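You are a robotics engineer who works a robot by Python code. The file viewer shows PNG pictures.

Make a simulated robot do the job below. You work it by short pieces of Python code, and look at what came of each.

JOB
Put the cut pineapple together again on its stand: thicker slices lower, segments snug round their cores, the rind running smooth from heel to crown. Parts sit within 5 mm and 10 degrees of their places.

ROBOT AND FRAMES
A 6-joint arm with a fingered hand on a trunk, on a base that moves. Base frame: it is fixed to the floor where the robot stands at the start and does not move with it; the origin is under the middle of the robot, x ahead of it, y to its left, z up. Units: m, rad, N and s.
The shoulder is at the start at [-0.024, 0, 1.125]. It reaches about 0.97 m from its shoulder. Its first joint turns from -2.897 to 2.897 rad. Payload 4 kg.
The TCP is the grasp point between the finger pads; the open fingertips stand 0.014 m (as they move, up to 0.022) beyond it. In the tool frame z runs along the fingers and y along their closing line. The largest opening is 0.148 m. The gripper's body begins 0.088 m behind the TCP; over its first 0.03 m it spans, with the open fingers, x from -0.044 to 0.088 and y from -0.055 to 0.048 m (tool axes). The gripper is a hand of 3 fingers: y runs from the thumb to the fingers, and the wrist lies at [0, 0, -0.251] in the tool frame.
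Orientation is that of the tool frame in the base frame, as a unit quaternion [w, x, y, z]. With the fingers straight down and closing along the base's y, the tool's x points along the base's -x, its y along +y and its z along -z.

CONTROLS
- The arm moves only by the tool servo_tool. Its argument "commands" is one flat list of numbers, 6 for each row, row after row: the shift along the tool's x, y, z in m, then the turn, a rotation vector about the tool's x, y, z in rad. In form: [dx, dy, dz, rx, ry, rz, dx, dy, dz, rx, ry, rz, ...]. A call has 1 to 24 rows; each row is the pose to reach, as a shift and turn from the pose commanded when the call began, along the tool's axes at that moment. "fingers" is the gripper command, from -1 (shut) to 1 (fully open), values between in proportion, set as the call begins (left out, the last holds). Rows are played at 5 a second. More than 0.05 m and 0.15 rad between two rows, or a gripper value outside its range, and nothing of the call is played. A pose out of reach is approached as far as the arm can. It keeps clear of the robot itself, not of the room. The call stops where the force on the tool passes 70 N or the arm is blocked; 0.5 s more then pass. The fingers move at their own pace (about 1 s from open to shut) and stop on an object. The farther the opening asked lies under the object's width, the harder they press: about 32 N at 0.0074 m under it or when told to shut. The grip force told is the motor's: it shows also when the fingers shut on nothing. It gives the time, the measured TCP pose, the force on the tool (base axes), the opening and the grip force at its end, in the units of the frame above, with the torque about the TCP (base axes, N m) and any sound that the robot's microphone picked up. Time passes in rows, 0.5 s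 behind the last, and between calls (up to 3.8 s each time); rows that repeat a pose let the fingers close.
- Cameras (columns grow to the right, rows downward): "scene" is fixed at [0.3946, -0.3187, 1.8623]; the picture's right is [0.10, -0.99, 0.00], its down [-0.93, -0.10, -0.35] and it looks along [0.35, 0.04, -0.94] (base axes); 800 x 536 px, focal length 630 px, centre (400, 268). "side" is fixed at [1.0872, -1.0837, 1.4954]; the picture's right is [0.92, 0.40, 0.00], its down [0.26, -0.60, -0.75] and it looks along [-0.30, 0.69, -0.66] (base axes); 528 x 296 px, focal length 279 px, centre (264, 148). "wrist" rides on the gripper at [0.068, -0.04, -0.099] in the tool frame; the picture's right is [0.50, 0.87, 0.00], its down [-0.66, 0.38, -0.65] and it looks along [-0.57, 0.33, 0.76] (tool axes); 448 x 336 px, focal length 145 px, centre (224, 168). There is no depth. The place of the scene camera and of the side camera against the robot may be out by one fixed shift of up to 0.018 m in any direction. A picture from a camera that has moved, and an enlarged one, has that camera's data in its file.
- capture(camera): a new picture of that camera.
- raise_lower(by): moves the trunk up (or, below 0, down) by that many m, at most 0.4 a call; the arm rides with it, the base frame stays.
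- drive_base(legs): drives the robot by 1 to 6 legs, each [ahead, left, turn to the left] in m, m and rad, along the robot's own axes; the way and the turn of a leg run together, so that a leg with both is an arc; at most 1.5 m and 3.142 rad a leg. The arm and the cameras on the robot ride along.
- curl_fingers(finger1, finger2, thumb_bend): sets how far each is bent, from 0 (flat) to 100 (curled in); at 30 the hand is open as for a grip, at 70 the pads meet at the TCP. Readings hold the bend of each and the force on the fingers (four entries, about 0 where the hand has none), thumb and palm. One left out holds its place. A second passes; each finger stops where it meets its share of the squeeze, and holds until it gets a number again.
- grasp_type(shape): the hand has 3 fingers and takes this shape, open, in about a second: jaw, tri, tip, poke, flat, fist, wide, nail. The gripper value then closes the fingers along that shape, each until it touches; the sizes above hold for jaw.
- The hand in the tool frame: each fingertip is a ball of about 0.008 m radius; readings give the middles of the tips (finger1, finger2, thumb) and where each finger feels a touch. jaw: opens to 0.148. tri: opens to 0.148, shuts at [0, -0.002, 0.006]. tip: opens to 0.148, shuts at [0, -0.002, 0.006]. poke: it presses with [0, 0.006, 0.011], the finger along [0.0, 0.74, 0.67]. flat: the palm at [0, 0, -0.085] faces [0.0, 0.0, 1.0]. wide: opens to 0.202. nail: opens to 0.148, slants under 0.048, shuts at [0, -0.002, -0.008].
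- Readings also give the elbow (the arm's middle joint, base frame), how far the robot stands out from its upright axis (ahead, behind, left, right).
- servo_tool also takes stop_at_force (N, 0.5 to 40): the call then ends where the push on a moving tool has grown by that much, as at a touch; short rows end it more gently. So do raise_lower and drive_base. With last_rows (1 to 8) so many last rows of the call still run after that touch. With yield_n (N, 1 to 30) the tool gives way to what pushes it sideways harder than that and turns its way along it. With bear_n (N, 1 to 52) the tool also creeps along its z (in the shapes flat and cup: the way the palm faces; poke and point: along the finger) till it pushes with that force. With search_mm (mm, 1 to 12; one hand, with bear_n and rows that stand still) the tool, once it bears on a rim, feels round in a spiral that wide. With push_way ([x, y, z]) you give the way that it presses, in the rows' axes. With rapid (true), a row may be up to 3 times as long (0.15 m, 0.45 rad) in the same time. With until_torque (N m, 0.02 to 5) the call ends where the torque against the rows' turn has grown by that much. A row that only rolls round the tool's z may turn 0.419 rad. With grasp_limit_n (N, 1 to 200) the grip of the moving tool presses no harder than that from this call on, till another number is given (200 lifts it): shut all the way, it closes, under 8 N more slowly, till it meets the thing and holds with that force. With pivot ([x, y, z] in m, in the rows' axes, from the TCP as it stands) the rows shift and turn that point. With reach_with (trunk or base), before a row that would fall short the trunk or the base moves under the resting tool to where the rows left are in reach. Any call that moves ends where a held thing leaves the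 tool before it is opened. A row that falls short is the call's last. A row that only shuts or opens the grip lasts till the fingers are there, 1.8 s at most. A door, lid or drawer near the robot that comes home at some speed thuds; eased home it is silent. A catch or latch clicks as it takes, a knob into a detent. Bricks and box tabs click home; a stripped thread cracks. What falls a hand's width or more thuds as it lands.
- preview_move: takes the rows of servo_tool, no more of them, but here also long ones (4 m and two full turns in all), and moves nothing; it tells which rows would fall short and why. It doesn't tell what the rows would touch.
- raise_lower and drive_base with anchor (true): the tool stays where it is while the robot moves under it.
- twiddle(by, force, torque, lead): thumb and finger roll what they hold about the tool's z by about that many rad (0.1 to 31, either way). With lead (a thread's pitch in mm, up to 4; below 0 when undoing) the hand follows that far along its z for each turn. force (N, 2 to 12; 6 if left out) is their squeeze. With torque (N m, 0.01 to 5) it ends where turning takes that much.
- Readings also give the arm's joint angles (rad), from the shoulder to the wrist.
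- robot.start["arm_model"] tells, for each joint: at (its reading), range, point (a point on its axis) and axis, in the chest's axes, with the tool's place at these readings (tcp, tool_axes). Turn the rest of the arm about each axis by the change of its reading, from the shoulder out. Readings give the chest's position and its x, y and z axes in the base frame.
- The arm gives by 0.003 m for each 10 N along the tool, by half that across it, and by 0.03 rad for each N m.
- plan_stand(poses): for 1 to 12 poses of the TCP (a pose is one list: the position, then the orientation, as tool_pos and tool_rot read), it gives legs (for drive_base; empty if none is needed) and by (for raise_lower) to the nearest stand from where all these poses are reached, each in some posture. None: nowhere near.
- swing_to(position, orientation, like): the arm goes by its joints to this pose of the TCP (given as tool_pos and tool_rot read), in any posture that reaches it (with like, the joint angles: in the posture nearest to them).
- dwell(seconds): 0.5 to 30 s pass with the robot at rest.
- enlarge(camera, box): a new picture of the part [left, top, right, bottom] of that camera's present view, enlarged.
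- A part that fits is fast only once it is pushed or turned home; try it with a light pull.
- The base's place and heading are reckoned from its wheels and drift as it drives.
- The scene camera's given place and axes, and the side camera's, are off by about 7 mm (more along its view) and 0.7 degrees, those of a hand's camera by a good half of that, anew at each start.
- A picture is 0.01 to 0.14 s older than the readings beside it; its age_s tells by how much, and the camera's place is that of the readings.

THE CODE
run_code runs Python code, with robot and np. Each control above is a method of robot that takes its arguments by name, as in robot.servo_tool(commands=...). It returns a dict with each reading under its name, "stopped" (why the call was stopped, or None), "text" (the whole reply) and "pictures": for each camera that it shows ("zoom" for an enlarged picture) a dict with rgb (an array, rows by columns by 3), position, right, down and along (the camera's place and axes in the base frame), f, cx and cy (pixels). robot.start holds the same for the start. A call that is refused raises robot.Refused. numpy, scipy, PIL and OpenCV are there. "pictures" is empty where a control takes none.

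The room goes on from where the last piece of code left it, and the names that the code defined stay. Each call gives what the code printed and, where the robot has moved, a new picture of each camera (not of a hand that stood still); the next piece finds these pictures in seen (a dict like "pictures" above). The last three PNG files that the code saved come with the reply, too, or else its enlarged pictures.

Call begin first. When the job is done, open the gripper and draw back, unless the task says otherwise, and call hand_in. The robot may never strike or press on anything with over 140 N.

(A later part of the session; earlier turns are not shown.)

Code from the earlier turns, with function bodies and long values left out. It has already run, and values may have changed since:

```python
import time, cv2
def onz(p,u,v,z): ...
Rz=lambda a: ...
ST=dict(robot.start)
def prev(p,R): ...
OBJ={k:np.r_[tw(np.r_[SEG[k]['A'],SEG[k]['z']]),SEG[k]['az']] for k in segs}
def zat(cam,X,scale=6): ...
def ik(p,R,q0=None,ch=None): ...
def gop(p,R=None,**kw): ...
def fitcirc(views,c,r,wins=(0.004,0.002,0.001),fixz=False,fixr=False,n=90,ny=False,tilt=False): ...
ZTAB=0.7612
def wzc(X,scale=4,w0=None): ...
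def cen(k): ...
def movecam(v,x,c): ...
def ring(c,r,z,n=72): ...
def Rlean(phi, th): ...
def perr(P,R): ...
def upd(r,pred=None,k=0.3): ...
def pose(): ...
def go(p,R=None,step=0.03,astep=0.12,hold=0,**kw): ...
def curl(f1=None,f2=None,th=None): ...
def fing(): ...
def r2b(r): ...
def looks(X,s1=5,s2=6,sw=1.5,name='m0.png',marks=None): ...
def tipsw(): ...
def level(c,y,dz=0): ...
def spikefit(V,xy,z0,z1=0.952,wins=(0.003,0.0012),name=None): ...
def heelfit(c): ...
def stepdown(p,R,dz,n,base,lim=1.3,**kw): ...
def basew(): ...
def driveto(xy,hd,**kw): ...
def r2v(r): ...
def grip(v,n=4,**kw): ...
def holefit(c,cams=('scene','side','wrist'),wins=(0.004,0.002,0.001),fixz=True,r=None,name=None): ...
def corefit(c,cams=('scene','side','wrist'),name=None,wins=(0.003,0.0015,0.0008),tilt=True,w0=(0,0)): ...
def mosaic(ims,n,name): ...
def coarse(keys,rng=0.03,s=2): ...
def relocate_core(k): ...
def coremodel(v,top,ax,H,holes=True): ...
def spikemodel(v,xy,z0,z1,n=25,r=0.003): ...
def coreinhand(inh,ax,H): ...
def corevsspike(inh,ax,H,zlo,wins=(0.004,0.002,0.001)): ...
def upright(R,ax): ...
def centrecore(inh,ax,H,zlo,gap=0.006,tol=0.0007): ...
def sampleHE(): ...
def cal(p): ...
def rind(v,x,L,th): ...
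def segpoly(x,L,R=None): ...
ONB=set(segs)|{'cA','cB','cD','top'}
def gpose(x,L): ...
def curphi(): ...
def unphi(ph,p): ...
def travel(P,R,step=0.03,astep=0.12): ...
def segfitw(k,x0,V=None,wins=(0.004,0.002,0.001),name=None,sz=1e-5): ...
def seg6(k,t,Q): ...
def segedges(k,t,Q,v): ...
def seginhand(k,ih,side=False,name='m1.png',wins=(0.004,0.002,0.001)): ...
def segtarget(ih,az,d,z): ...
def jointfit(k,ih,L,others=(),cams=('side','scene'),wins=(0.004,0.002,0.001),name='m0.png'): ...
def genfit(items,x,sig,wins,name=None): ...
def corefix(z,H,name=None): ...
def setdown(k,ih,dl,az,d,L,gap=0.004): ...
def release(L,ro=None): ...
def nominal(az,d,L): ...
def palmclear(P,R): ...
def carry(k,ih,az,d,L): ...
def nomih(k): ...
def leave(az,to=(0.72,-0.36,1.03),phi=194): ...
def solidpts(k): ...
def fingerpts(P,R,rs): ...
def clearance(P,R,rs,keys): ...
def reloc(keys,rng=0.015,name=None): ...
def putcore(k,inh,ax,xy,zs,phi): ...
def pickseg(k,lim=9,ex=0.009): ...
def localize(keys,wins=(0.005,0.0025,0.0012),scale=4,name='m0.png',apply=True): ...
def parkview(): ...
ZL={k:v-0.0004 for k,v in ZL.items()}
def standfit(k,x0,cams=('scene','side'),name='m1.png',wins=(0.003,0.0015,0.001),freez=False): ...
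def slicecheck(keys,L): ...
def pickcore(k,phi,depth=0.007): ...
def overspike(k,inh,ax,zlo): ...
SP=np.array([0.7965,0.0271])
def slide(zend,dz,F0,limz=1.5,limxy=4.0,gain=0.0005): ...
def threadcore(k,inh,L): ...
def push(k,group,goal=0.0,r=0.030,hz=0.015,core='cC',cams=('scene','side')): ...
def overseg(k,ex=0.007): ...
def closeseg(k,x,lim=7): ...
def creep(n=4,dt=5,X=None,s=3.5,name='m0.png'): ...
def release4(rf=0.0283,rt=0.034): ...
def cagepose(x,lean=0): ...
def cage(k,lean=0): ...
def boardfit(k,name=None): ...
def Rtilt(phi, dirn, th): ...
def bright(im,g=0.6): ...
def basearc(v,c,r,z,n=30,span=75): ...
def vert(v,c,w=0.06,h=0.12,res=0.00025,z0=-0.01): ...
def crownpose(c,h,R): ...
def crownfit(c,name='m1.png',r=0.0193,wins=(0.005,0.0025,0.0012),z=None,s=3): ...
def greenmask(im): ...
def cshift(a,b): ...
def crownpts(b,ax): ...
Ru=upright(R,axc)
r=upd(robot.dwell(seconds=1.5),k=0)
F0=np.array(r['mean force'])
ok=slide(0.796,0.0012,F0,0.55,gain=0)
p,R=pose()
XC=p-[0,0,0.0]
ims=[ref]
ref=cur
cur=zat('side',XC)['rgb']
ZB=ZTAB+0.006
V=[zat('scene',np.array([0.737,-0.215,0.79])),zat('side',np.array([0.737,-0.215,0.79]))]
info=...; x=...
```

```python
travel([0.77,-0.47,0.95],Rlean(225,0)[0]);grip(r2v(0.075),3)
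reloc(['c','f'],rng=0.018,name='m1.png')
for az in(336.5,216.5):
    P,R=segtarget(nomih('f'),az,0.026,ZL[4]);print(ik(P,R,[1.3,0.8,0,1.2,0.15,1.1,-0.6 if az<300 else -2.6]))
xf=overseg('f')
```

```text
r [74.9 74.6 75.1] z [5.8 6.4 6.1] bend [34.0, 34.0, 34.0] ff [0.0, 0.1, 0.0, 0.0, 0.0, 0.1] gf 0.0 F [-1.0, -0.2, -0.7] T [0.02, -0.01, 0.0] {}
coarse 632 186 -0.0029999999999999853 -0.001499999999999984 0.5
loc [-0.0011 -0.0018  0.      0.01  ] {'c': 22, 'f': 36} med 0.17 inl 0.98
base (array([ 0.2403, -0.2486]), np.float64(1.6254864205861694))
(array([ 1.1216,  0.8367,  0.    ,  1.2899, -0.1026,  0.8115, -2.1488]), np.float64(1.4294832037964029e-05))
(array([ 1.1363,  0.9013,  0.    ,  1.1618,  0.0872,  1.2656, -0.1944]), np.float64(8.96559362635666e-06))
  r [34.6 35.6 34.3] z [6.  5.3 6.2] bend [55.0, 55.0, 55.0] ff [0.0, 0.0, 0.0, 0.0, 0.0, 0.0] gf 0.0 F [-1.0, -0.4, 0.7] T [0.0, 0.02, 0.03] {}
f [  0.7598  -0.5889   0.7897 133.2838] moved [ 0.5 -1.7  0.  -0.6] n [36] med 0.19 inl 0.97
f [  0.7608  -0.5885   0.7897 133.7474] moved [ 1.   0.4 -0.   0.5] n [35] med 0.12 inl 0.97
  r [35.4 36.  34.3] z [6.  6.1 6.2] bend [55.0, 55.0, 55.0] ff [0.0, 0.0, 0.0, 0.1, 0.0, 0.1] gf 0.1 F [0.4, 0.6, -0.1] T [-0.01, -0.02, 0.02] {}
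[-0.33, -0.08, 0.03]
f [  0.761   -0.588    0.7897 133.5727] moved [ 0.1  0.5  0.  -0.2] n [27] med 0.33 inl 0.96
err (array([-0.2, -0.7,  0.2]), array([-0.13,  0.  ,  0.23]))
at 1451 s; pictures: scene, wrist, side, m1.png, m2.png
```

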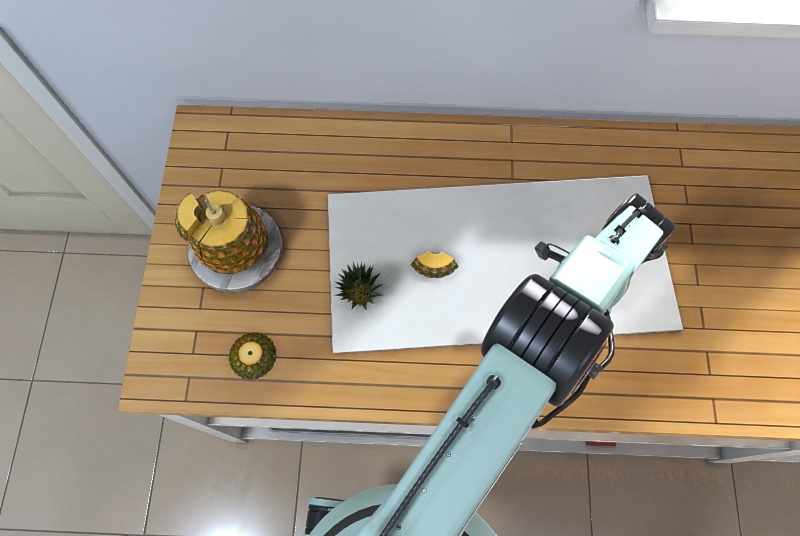

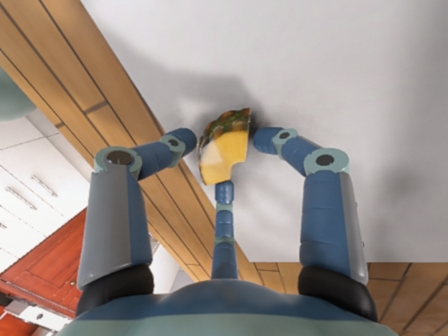

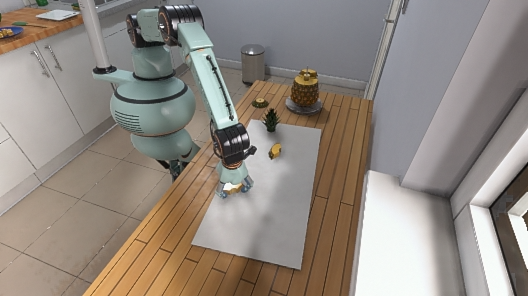

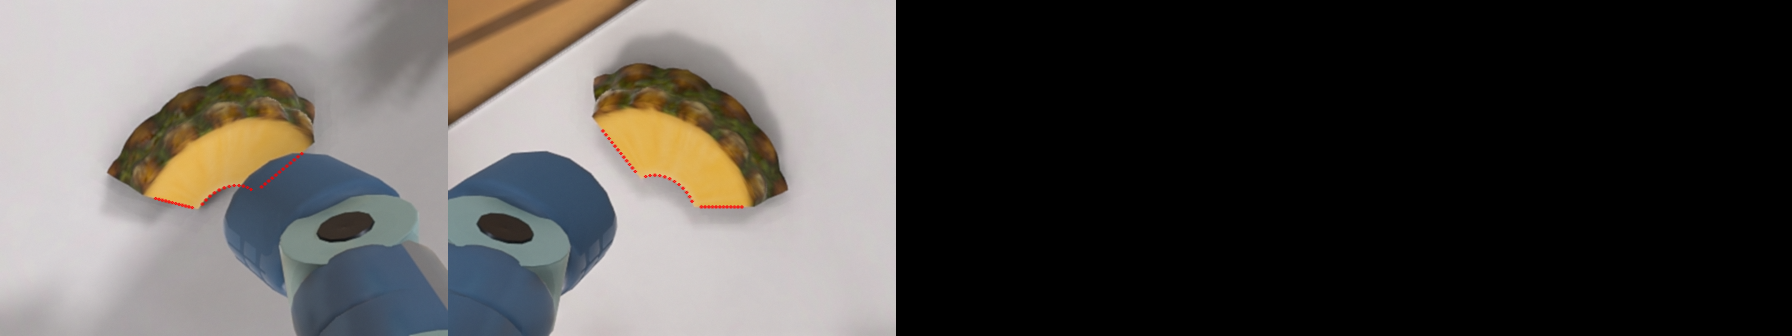

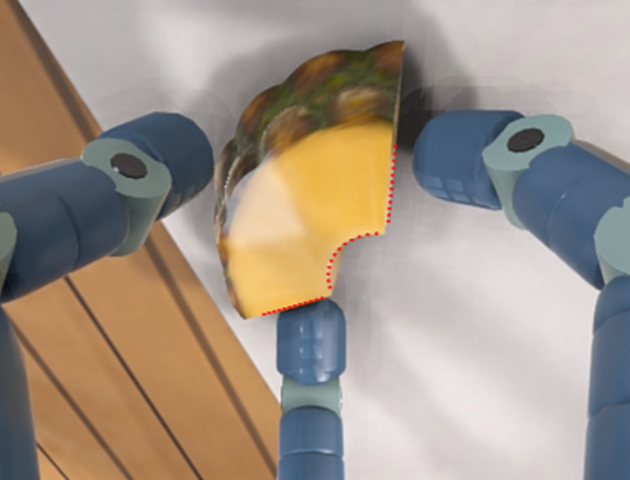

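```python
ih=closeseg('f',xf);ONB.discard('f')
go(pose()[0]+[0,0,0.004],step=0.002)
creep(2,4)
```

```text
r [25.3 26.3 26.2] z [5.2 4.9 5.4] bend [61.0, 60.0, 59.0] ff [4.8, 4.6, 0.0, 0.1, 7.1, 0.1] gf 7.0 F [0.6, -0.2, -0.3] T [0.0, -0.01, 0.01] {'touch': [[0.0189, 0.0082, 0.0061], [-0.0205, 0.0087, 0.0066], [-0.0009, -0.022, 0.0076]]}
[0.03, 0.03, 0.2]
  r [25.  25.9 27.5] z [5.5 6.2 5.1] bend [61.0, 60.0, 59.0] ff [4.3, 4.6, 0.1, 0.0, 7.2, 0.1] gf 6.8 F [0.2, -0.4, 0.2] T [-0.03, 0.0, -0.01] {'touch': [[0.0185, 0.0071, 0.006], [-0.0201, 0.007, 0.0074], [-0.0008, -0.0218, 0.0074]]}
[-0.22, -0.05, -0.45]
inhand shift mm [-3.5 -0.9 -4. ] rot deg [-1.   0.8  0.2] normal [0.0146 0.0175 0.9997] n [46] med 0.34 inl 0.85
[-0.06, 0.05, -0.52]  r [25.  25.9 27.5] z [5.5 6.2 5.1] bend [61.0, 60.0, 59.0] ff [4.3, 4.6, 0.0, 0.1, 7.0, 0.0] gf 7.3 F [0.5, 0.1, 0.0] T [-0.03, -0.01, -0.01] {'touch': [[0.0189, 0.0067, 0.0072], [-0.02, 0.0073, 0.0075], [-0.0013, -0.0223, 0.007]]}
[0.07, -0.02, -0.42]  r [25.  25.9 27.5] z [5.5 6.2 5.1] bend [61.0, 60.0, 59.0] ff [4.3, 4.5, 0.0, 0.1, 7.1, 0.1] gf 6.4 F [-0.9, -0.5, -0.6] T [0.0, 0.03, 0.03] {'touch': [[0.0184, 0.0071, 0.0068], [-0.0199, 0.007, 0.0067], [-0.0016, -0.0214, 0.0069]]}
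at 1465 s; pictures: scene, wrist, side, m1.png, m0.png
```

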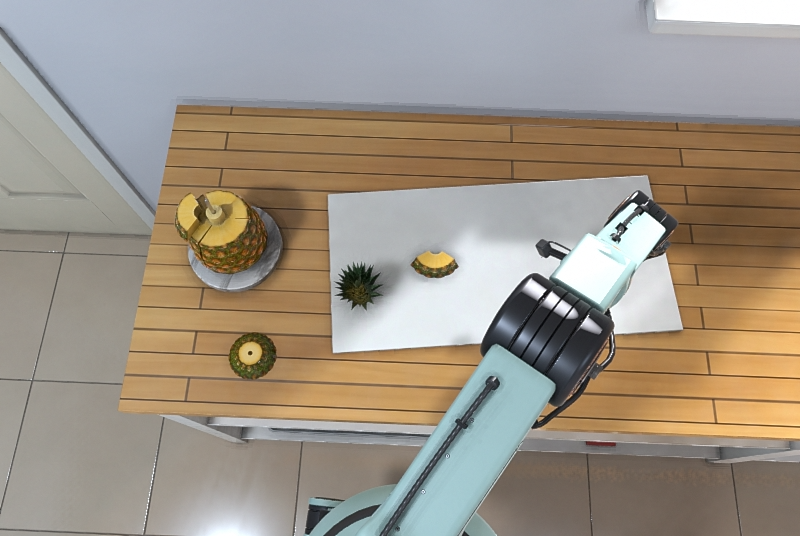

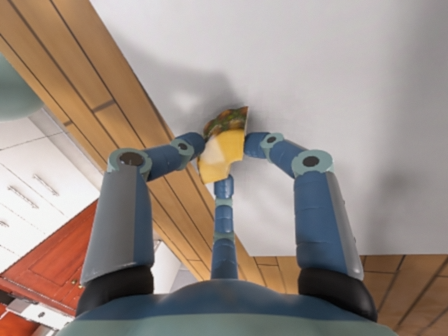

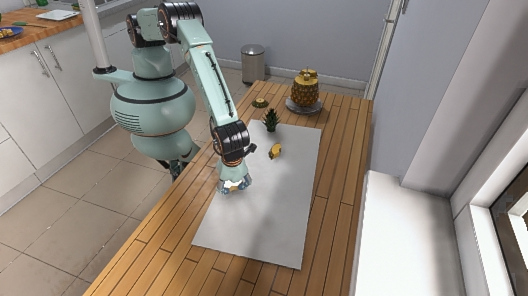

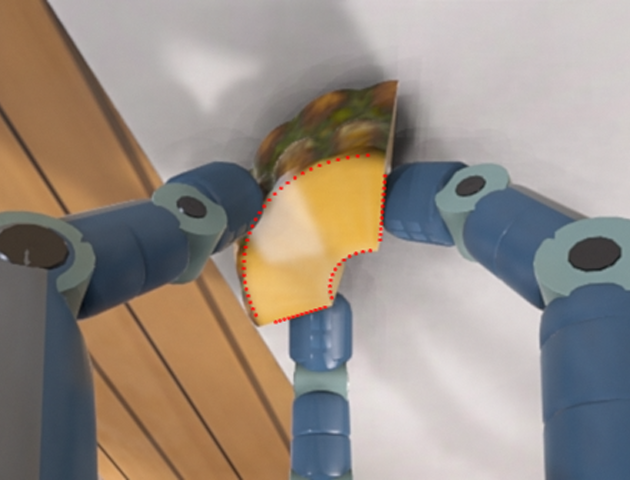

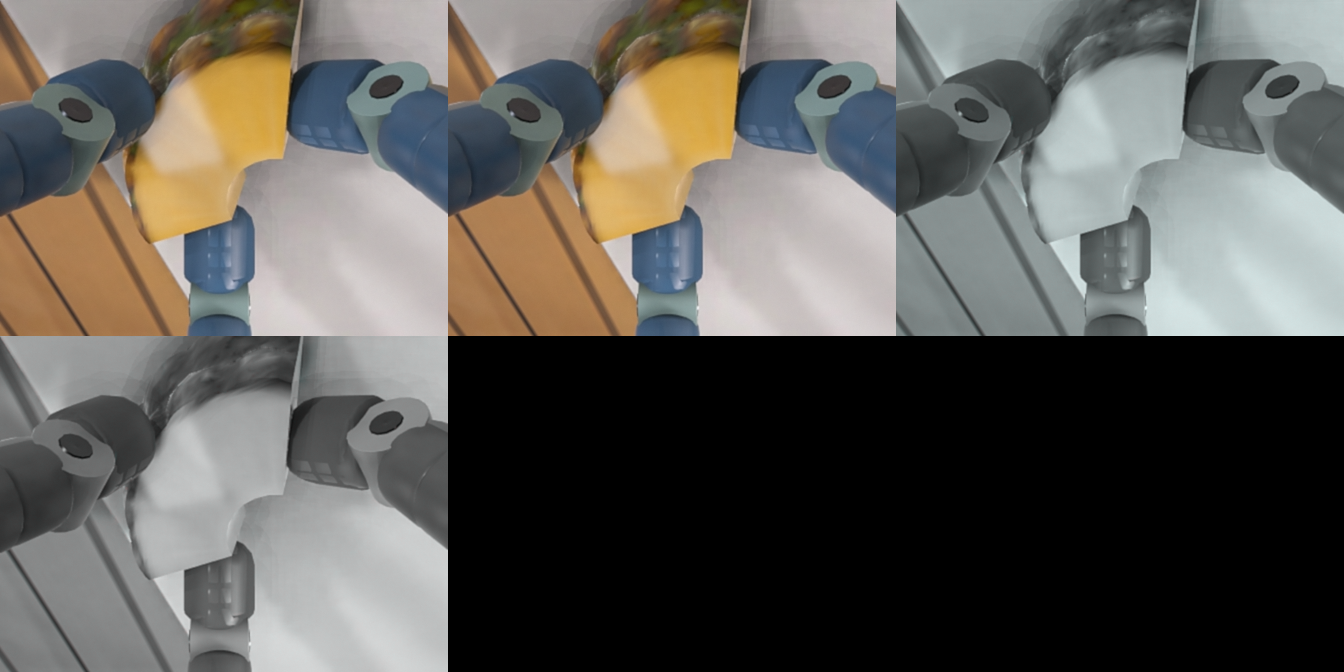

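```python
def carry(k,ih,az,d,L,loc=None):
    go(pose()[0]+[0,0,0.06],step=0.015)
    P,R=segtarget(ih,az,d+0.008,ZL[L]+0.012);zt=max(1.02,P[2]+0.06)
    go(np.r_[pose()[0][:2],zt],step=0.02)
    s=spikefit([zat('scene',np.r_[SP,0.90]),zat('side',np.r_[SP,0.90])],SP,max(0.88,ZL[L]+0.005));assert np.linalg.norm(s-SP)<0.002
    travel(np.r_[P[:2],zt],R,step=0.02,astep=0.1)
    go(P+[0,0,0.035],R,step=0.01,stop_at_force=3);assert not ST['stopped']
    if loc:localize(loc,wins=(0.006,0.003,0.0015,0.001),scale=3,name='m2.png',rw=1e5)
    go(P,R,step=0.005,stop_at_force=3);fing();assert not ST['stopped']
    ih,dl=jointfit(k,ih,L)
    return ih,dl
ih,dl=carry('f',ih,336.5,0.0185,4,loc=['e','cA'])
P,R=segtarget(ih,336.5,0.0185,ZL[4]);print(clearance(P,R,[0.026]*3,['e']),clearance(P,R,[0.0285]*3,['e']))
```

```text
spike [0.7965 0.0273 0.003 ] [50, 50] med 0.15
STOPPED: stopped in row 8: the held thing left the tool; the commanded pose is now the measured one
>> heard: thud
Traceback (most recent call last):
  File "code157", line 12, in <module>
    ih,dl=carry('f',ih,336.5,0.0185,4,loc=['e','cA'])
          ~~~~~^^^^^^^^^^^^^^^^^^^^^^^^^^^^^^^^^^^^^^
  File "code157", line 6, in carry
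    travel(np.r_[P[:2],zt],R,step=0.02,astep=0.1)
    ~~~~~~^^^^^^^^^^^^^^^^^^^^^^^^^^^^^^^^^^^^^^^
  File "code61", line 37, in travel
    r=go(p,Q,step=step,astep=astep);assert not r['stopped']
                                           ^^^^^^^^^^^^^^^^
AssertionError
at 1470 s; pictures: scene, wrist, side, 2252_zoom.png, 2253_zoom.png
```

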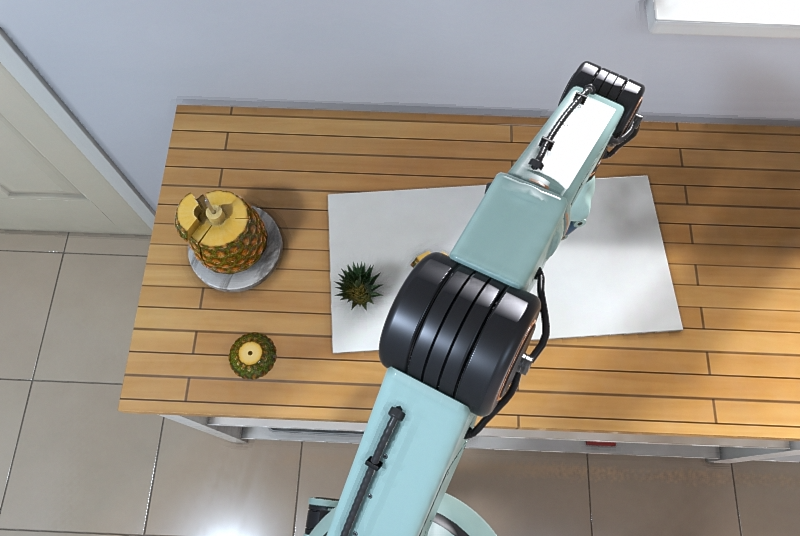

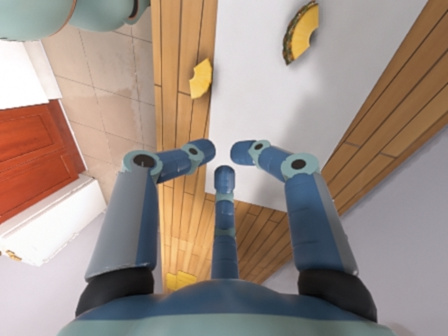

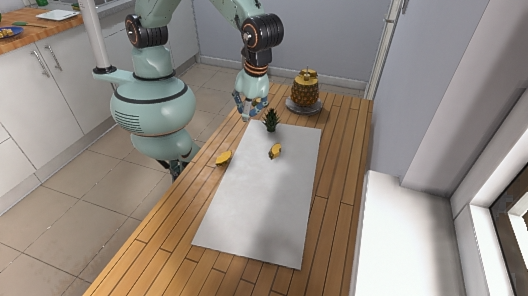

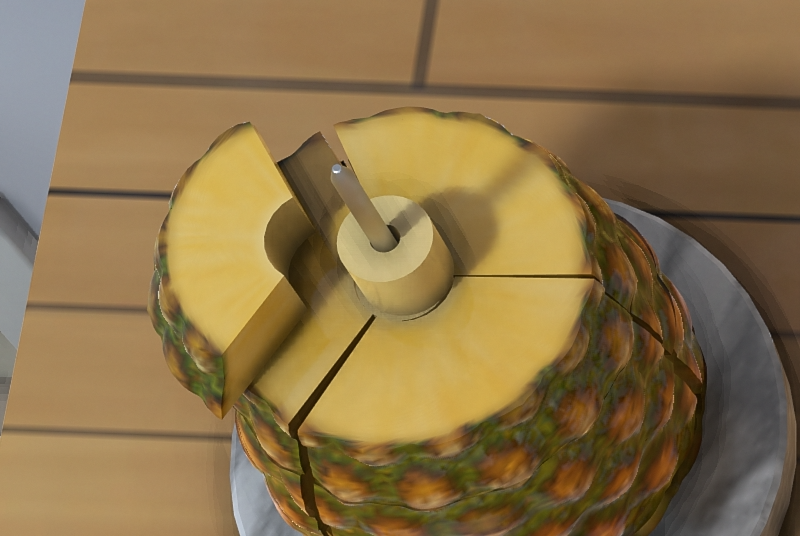

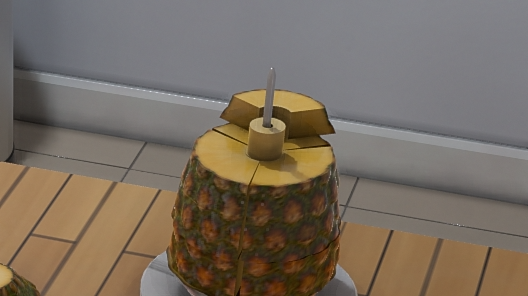

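```python
print(ST['text'][:900]);print(pose())
travel([0.72,-0.68,1.02],Rlean(180,0)[0])
sd=cal(robot.capture(camera='side')['pictures']['side']);X=onz(sd,223,158,ZTAB+0.015);print(X)
V=[zat('scene',X),zat('side',X)];mosaic([V[0]['rgb'],cv2.resize(V[1]['rgb'],None,fx=1.8,fy=1.8,interpolation=cv2.INTER_CUBIC)],2,'m0.png')
```

```text
time_s: 1469.8
tool_pos: [0.7627, -0.4715, 1.0197]
tool_rot: [-0.096, 0.779, 0.615, -0.073]
wrist_force: [-0.3, 0.3, 0.1]
ft_torque: [0.0, -0.03, 0.0]
width: 0.0271
gripper_force: 7.4
shape: jaw
bend: [67.0, 67.0, 63.0]
finger forces: [0.1, 0.2, 0.1, 0.0, 0.0, 0.0]
fingertips: [[0.0129, 0.0085, 0.0026], [-0.014, 0.0089, 0.0028], [-0.0012, -0.0197, 0.0044]]
joint angles: [2.018, 0.815, 0.0, 1.232, 0.086, 1.393, -0.199]
elbow: [0.5188, -0.3491, 1.3676]
joints allow a turn about the tool's z of: [3.142, -2.793]
trunk travel left (down, up): [-0.274, 0.043]
robot x, y, heading: [0.2411, -0.2415, 1.627]
stands out: [0.26, 0.334, 0.358, 0.622]
chest position: [0.2464, -0.2961, 1.129]
chest axes: [[-0.0568, 0.9895, -0.1331], [-0.9984, -0.0573, 0.0], [-0.0077, 0.1329, 0.9911]]
heard: thud
stopped in row 8: the held thing left the tool; the commanded pose is now the measured one
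(array([ 0.7616, -0.4795,  1.0197]), array([[ 0.2341,  0.9442, -0.2318],
       [ 0.9722, -0.2262,  0.0602],
       [ 0.0043, -0.2395, -0.9709]]))
[ 0.6398 -0.4548  0.7762]
at 1472 s; pictures: scene, wrist, side, m0.png
```

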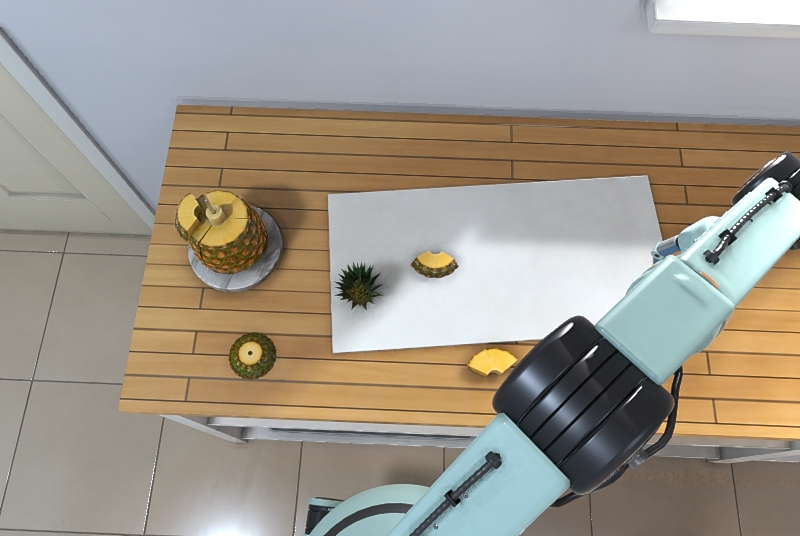

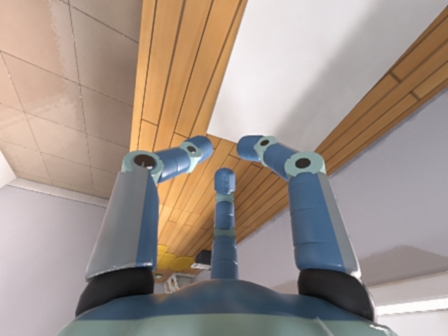

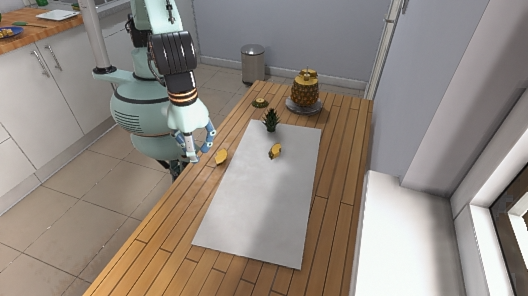

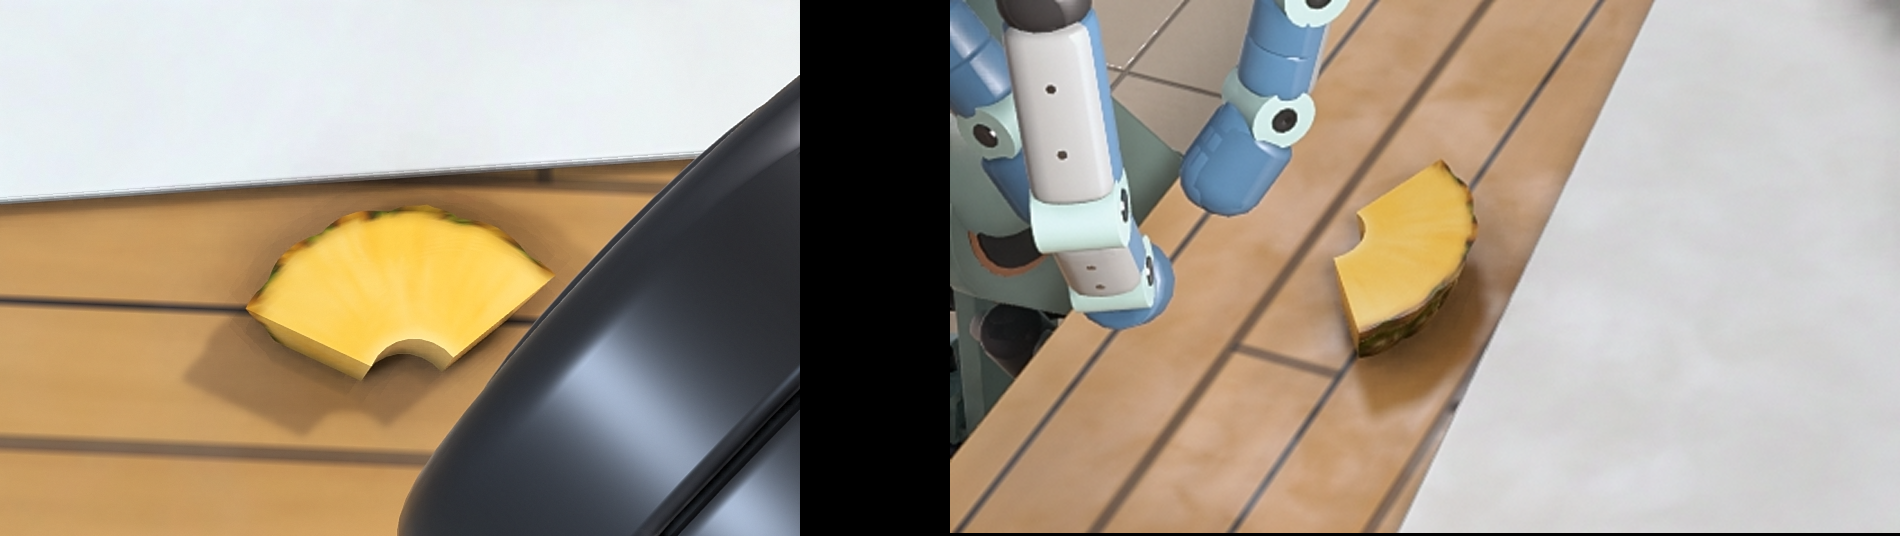

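```python
vs,vd=V
A=onz(vs,372,363,ZTAB+0.022);B=onz(vs,454,357,ZTAB+0.022);m=(A+B)/2;d=B-A;az=np.degrees(np.arctan2(d[1],d[0]))+90
OBJ['f']=np.r_[m[:2]-0.0071*Rz(az)[:2,0],ZTAB+0.0225,az];print(OBJ['f'],np.linalg.norm(d))
xf=boardfit('f','m1.png')
e0=onz(vs,10,203,ZB);e1=onz(vs,690,151,ZB);print(e0,e1)
def edgefit(V,x0,ys,name=None,wins=(0.003,0.0015,0.001)):
    # board's front top edge: x = x0[0] + x0[1]*(y+0.45)
    def fn(x):
        y=np.array(ys);return np.c_[x[0]+x[1]*(y+0.45),y,np.full(len(y),ZB)],np.tile(np.array([x[1],1,0])/np.hypot(1,x[1]),(len(y),1))
    x,info=genfit([(v,fn,False) for v in V],x0,[0.003,0.02],wins,name);print('edge',x,info);return x
s=(e1[0]-e0[0])/(e1[1]-e0[1]);BE=edgefit([vs],[e0[0]+s*(-0.45-e0[1]),s],np.linspace(-0.53,-0.35,40),'m2.png')
print(np.degrees(np.arctan(-BE[1])))
```

```text
[ 0.6053 -0.4603  0.7837 10.4317] 0.02330407044602331
f [ 0.6045 -0.4605  0.7837 12.4335] [-0.8 -0.1 -0.   2. ] n [36, 36] med 0.07 inl 1.00
[ 0.6487 -0.3422  0.7672] [ 0.6858 -0.5384  0.7672]
edge [ 0.669  -0.1788] n [40] med 0.16 inl 1.00
10.1367202817107
at 1472 s; pictures: m1.png, m2.png
```

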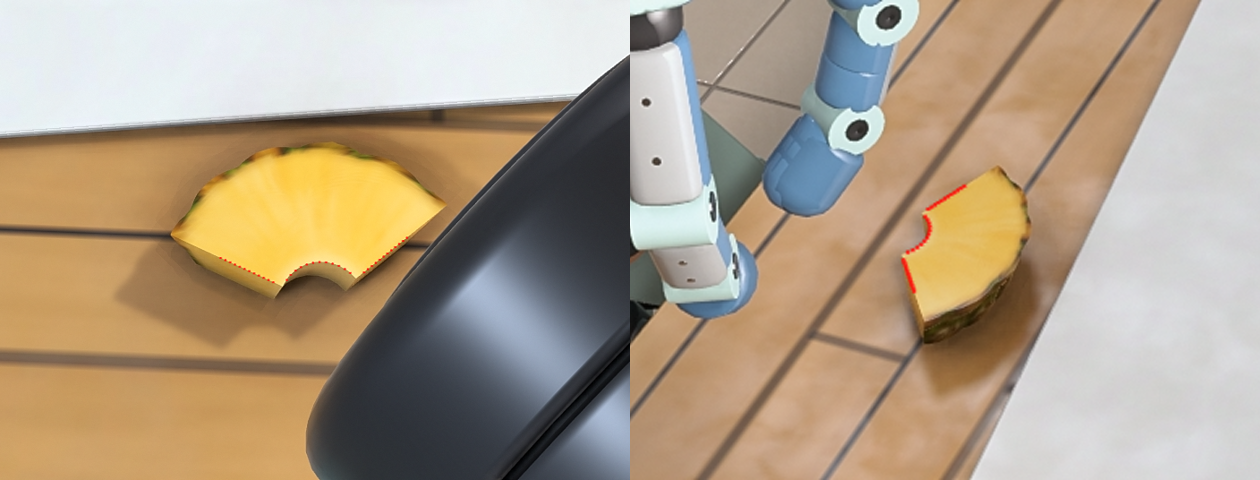

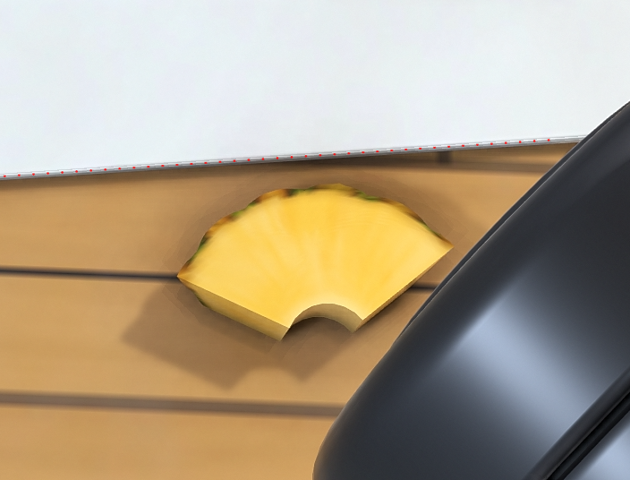

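```python
x=OBJ['f'].copy();R,u=Rlean(x[3],0);P=np.r_[x[:2],ZTAB+0.0255]+0.026*u
travel([0.64,-0.50,0.92],R);grip(r2v(0.039),4,grasp_limit_n=4)
gop(P+[0,0,0.035],R,step=0.02)
x=segfitw('f',x,wins=(0.006,0.003,0.0015,0.001),name='m2.png');assert np.linalg.norm(x[:2]-OBJ['f'][:2])<0.007
R,u=Rlean(x[3],0);P=np.r_[x[:2],ZTAB+0.0255]+0.026*u
go(P+[0,0,0.016],R,step=0.005);go(P,R,step=0.003,stop_at_force=2.5,hold=3);assert not ST['stopped'];fing()
xf=segfitw('f',x,name='m1.png')
```

```text
r [39.1 39.1 39. ] z [6.5 5.4 5.9] bend [53.0, 53.0, 54.0] ff [0.1, 0.0, 0.0, 0.0, 0.0, 0.0] gf 0.1 F [-0.4, 0.4, -0.2] T [0.01, -0.01, 0.01] {}
f [ 0.6053 -0.463   0.7837 12.6372] moved [ 0.8 -2.5 -0.   0.2] n [36] med 0.06 inl 1.00
  r [39.1 39.1 39. ] z [6.5 5.4 5.9] bend [53.0, 53.0, 54.0] ff [0.0, 0.0, 0.1, 0.0, 0.0, 0.0] gf 0.1 F [0.1, 0.2, -0.4] T [-0.03, 0.01, 0.02] {}
f [ 0.6058 -0.4633  0.7837 12.7366] moved [ 0.5 -0.2 -0.   0.1] n [34] med 0.10 inl 1.00
at 1484 s; pictures: scene, wrist, side, m2.png, m1.png
```

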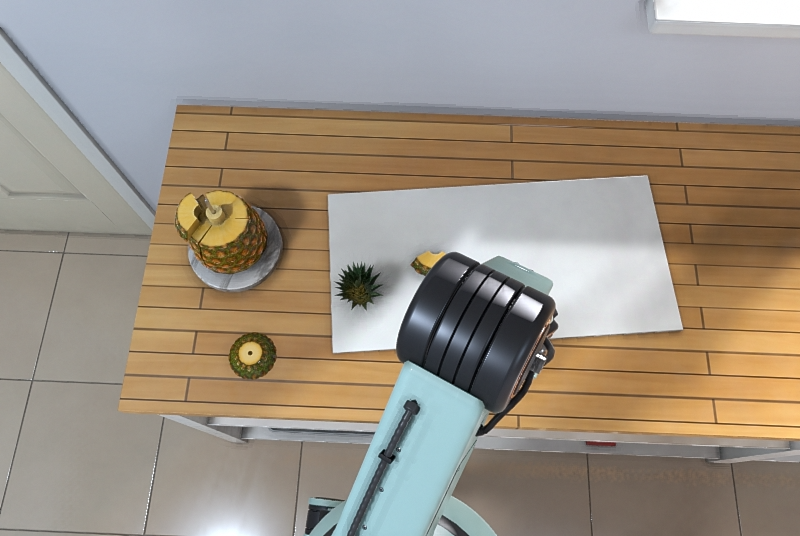

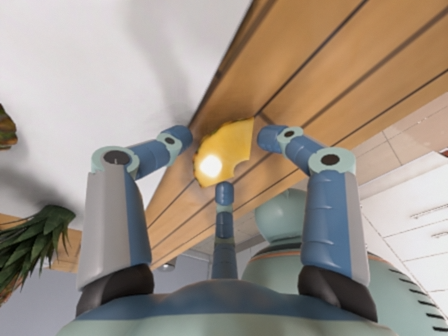

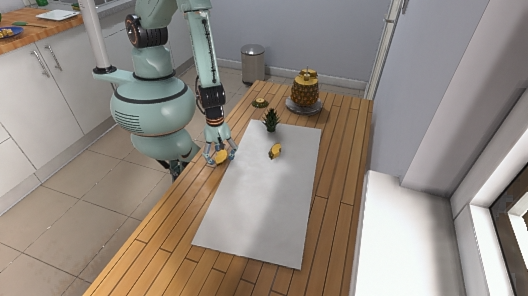

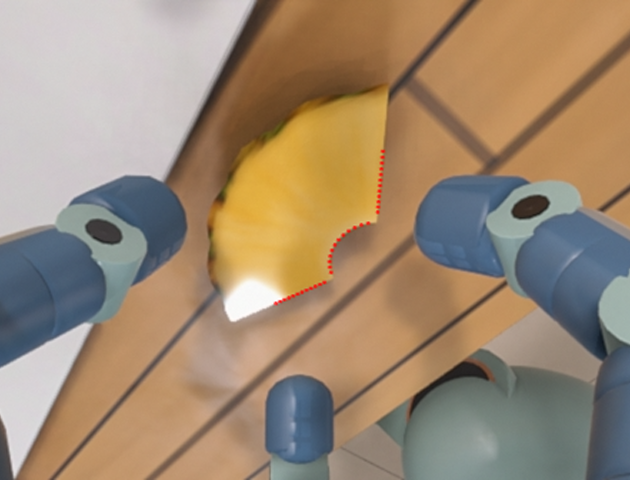

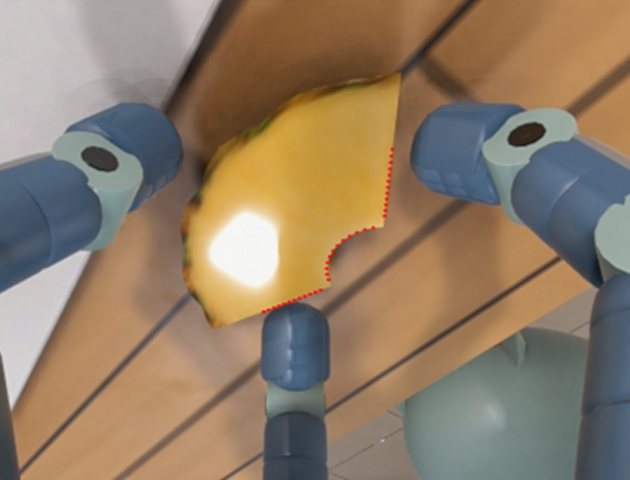

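```python
p,R=pose();u=Rz(xf[3])[:,0]
grip(r2v(0.0355),4,grasp_limit_n=3)
q=p-0.016*u;r=go(q,R,step=0.002,stop_at_force=3);assert not r['stopped']
q=q-[0,0,0.004];r=go(q,R,step=0.002,stop_at_force=3);assert not r['stopped']
grip(r2v(0.0333),4,grasp_limit_n=3)
for az in(57,101,146,190):
    r=go(q,Rlean(az,0)[0],astep=0.06,stop_at_force=3);fing();assert not r['stopped']
    x=np.r_[(q-0.0245*Rz(az)[:,0])[:2],xf[2],az];x=segfitw('f',x,wins=(0.005,0.003,0.0015,0.001),name='m1.png')
xf=x
```

```text
r [36.3 35.9 34.8] z [5.8 6.  6.6] bend [55.0, 55.0, 56.0] ff [0.1, 0.0, 0.1, 0.0, 0.0, 0.0] gf 0.1 F [-1.0, 0.1, 0.8] T [-0.02, 0.02, -0.02] {}
  r [33.9 33.2 33.1] z [5.7 6.3 6.4] bend [56.0, 56.0, 56.0] ff [0.1, 0.0, 0.0, 0.1, 0.1, 0.0] gf 0.1 F [0.5, 0.8, 0.7] T [0.03, -0.02, 0.01] {}
  r [33.9 33.2 33.1] z [5.7 6.3 6.4] bend [56.0, 56.0, 56.0] ff [0.1, 0.0, 0.1, 0.0, 0.2, 0.0] gf 0.1 F [0.0, 0.1, 0.4] T [0.03, 0.05, 0.02] {}
f [ 0.5982 -0.4788  0.7837 51.4869] moved [-3.   3.1 -0.  -5.5] n [26] med 0.18 inl 1.00
  r [33.9 33.2 33.1] z [5.7 6.3 6.4] bend [56.0, 56.0, 56.0] ff [0.1, 0.0, 0.0, 0.0, 0.2, 0.0] gf 0.0 F [0.1, 0.3, 0.5] T [-0.02, 0.0, 0.01] {}
f [ 0.6173 -0.4842  0.7837 99.9057] moved [-1.9  1.2 -0.  -1.1] n [23] med 0.93 inl 0.61
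  r [33.9 33.2 33.1] z [5.7 6.3 6.4] bend [56.0, 56.0, 56.0] ff [0.1, 0.2, 0.0, 0.0, 0.2, 0.0] gf 0.1 F [0.8, 0.2, 0.8] T [-0.02, -0.02, -0.01] {}
f [  0.6298  -0.481    0.7837 137.0373] moved [-5.1 -6.  -0.  -9. ] n [29] med 0.08 inl 1.00
  r [33.9 33.2 33.1] z [5.7 6.3 6.4] bend [56.0, 56.0, 56.0] ff [0.1, 0.2, 0.0, 0.0, 0.3, 0.1] gf 0.0 F [0.4, 1.2, -0.4] T [0.02, 0.01, -0.03] {}
f [  0.6395  -0.4658   0.7837 180.1133] moved [ 0.9 -8.7 -0.  -9.9] n [29] med 0.07 inl 1.00
at 1502 s; pictures: scene, wrist, side, m1.png
```

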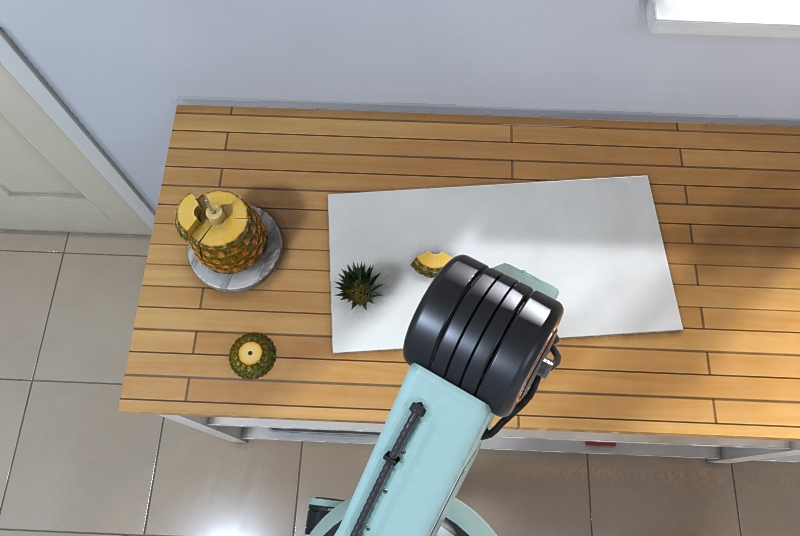

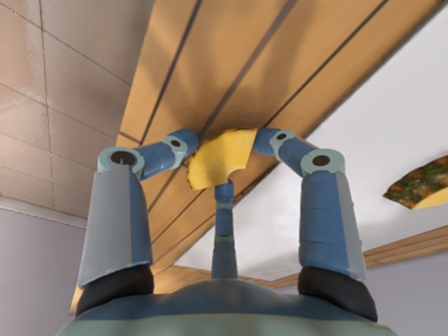

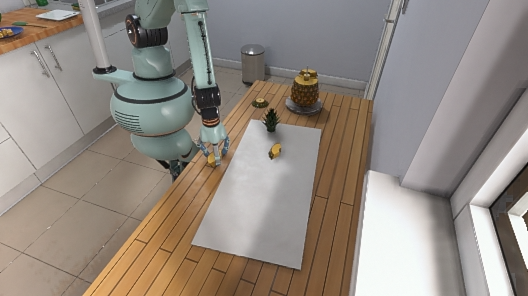

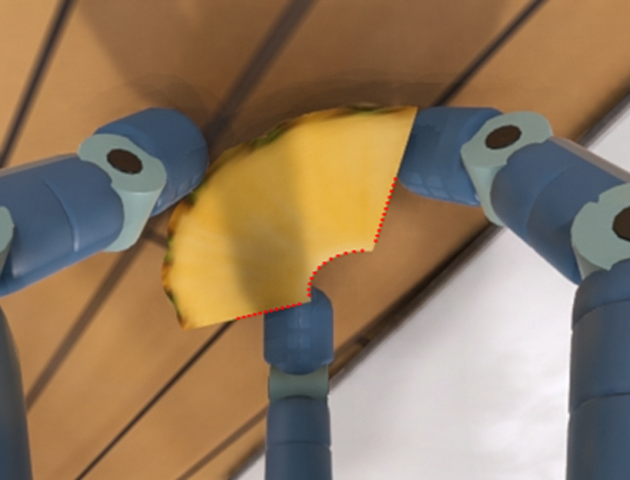

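```python
r=go(q,Rlean(200,0)[0],astep=0.05,stop_at_force=3);assert not r['stopped']
grip(r2v(0.041),4);go(q+[0,0,0.045],step=0.006)
Q=Rz(10);x=np.r_[(q+Q@(np.r_[xf[:2],0]-np.r_[q[:2],0]))[:2],xf[2],190]
xf=segfitw('f',x,wins=(0.005,0.003,0.0015,0.001),name='m1.png');OBJ['f']=xf
travel([0.60,-0.465,0.85],Rlean(10,-12)[0])
curl(r2b(0.016),r2b(0.016),r2b(0.075))
v=wzc(np.array([0.64,-0.46,0.775]),2)
xf=segfitw('f',xf,V=[v],wins=(0.004,0.002,0.001),name='m1.png');OBJ['f']=xf
BEw=edgefit([v],BE,np.linspace(-0.54,-0.38,40),'m2.png',wins=(0.004,0.002,0.001))
```

```text
r [41.2 40.  40.8] z [5.7 6.1 6.3] bend [52.0, 52.0, 52.0] ff [0.1, 0.0, 0.0, 0.0, 0.0, 0.0] gf 0.0 F [0.1, -0.1, 0.6] T [-0.01, -0.01, 0.01] {}
f [  0.6395  -0.462    0.7837 191.1238] moved [-0.4 -0.6 -0.   1.1] n [36] med 0.06 inl 1.00
  r [37.7 38.2 55.1] z [8.4 7.4 5.6] bend [53.0, 53.0, 45.0] ff [0.0, 0.0, 0.1, 0.0, 0.0, 0.0] gf 0.0 F [0.4, -0.5, -0.2] T [0.01, -0.03, 0.02] {}
f [  0.64    -0.4621   0.7837 192.3857] moved [ 0.5 -0.1  0.   1.3] n [35] med 0.35 inl 1.00
edge [ 0.6677 -0.1788] n [35] med 0.11 inl 1.00
at 1514 s; pictures: scene, wrist, side, m1.png, m2.png
```

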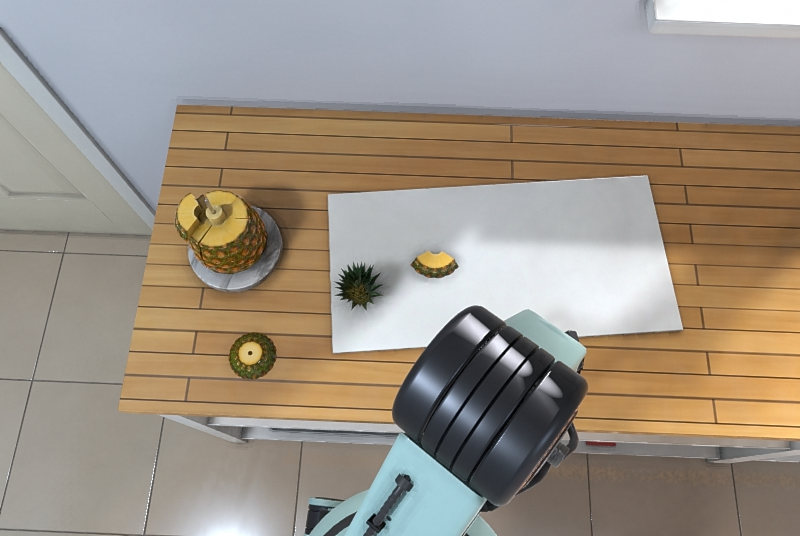

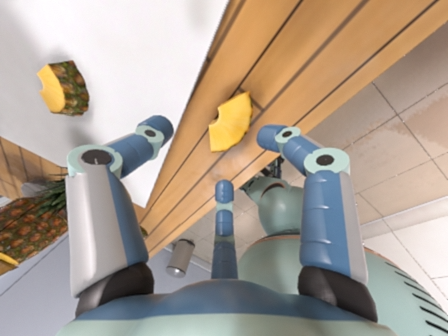

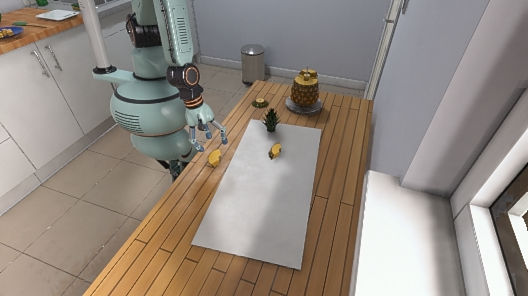

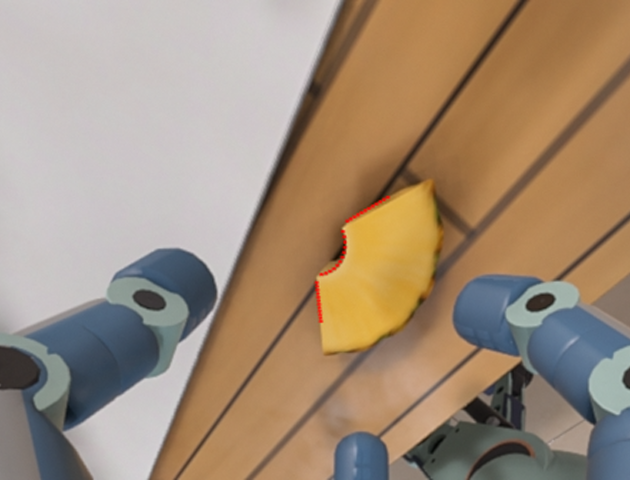

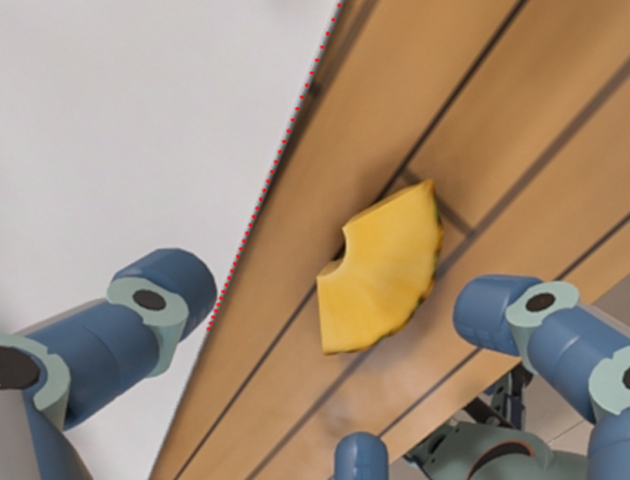

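```python
for i in range(2):curl(r2b(0.018),r2b(0.018),r2b(0.075))
nb=Rz(10.14)[:,0];RL=Rlean(10.14,-12)[0]
ap=np.r_[xf[:2],ZTAB];nl=ap+0.0071*Rz(xf[3])[:,0]
E0=np.array([BEw[0],-0.45,ZTAB]);gap=(E0-nl)@nb;O=nl+gap*nb;print('gap',gap,O)
mid=np.array(ST['fingertips'])[:2].mean(0);print(mid)
def lev(X,Z):return O+X*nb+[0,0,Z]-RL@mid
P=lev(-gap-0.059,0.0118);print(prev(P,RL)[:200])
gop(P+[0,0,0.03],RL,step=0.01);r=go(P,RL,step=0.003,stop_at_force=2.5,hold=3);assert not r['stopped'];fing();print(r.get('mean force'))
r=go(lev(-0.049,0.0118),RL,step=0.003,stop_at_force=2.5,hold=3);fing();print(r.get('mean force'));print((tipsw()-O)@np.c_[nb,np.cross([0,0,1],nb),[0,0,1]])
def levlook():
    a=zat('side',O+[-0.01,0,0.02])['rgb'];b=wzc(O+[-0.015,0,0.015],2)['rgb']
    return np.hstack([cv2.resize(a[20:276,130:400],(354,336),interpolation=cv2.INTER_CUBIC),b])
mosaic([cv2.resize(levlook(),None,fx=2,fy=2,interpolation=cv2.INTER_CUBIC)],1,'m0.png')
```

```text
r [29.6 30.4 62.1] z [7.9 7.5 5.9] bend [58.0, 58.0, 42.0] ff [0.0, 0.0, 0.0, 0.0, 0.0, 0.0] gf 0.0 F [-1.2, -0.8, 0.3] T [0.04, 0.01, 0.04] {}
  r [23.  21.2 63.7] z [6.  5.8 5.2] bend [62.0, 62.0, 42.0] ff [0.1, 0.0, 0.0, 0.0, 0.0, 0.0] gf 0.2 F [0.6, 0.2, 0.1] T [-0.04, -0.01, -0.02] {}
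gap 0.03648924190873791 [ 0.669  -0.4572  0.7612]
[0.001  0.0114 0.0059]
every row is in reach
fingertips at the last pose, as now bent (base frame): [[0.58, -0.486, 0.773], [0.573, -0.447, 0.773], [0.649, -0.453, 0.789]]
  r [19.4 19.8 63.7] z [6.6 5.9 5.2] bend [64.0, 64.0, 42.0] ff [0.0, 0.1, 0.1, 0.0, 0.1, 0.0] gf 0.1 F [0.7, -0.2, 0.3] T [0.02, 0.0, -0.02] {}
[0.42, -0.27, 0.01]
  r [20.3 19.8 63.7] z [6.3 5.9 5.2] bend [64.0, 64.0, 42.0] ff [0.1, 0.1, 0.0, 0.0, 0.0, 0.0] gf 0.0 F [0.1, -0.2, 0.9] T [-0.02, 0.02, -0.03] {}
[-0.09, -0.03, -0.17]
[[-0.0469 -0.0166  0.012 ]
 [-0.0473  0.018   0.0123]
 [ 0.0249  0.0011  0.0289]]
at 1525 s; pictures: scene, wrist, side, m0.png
```

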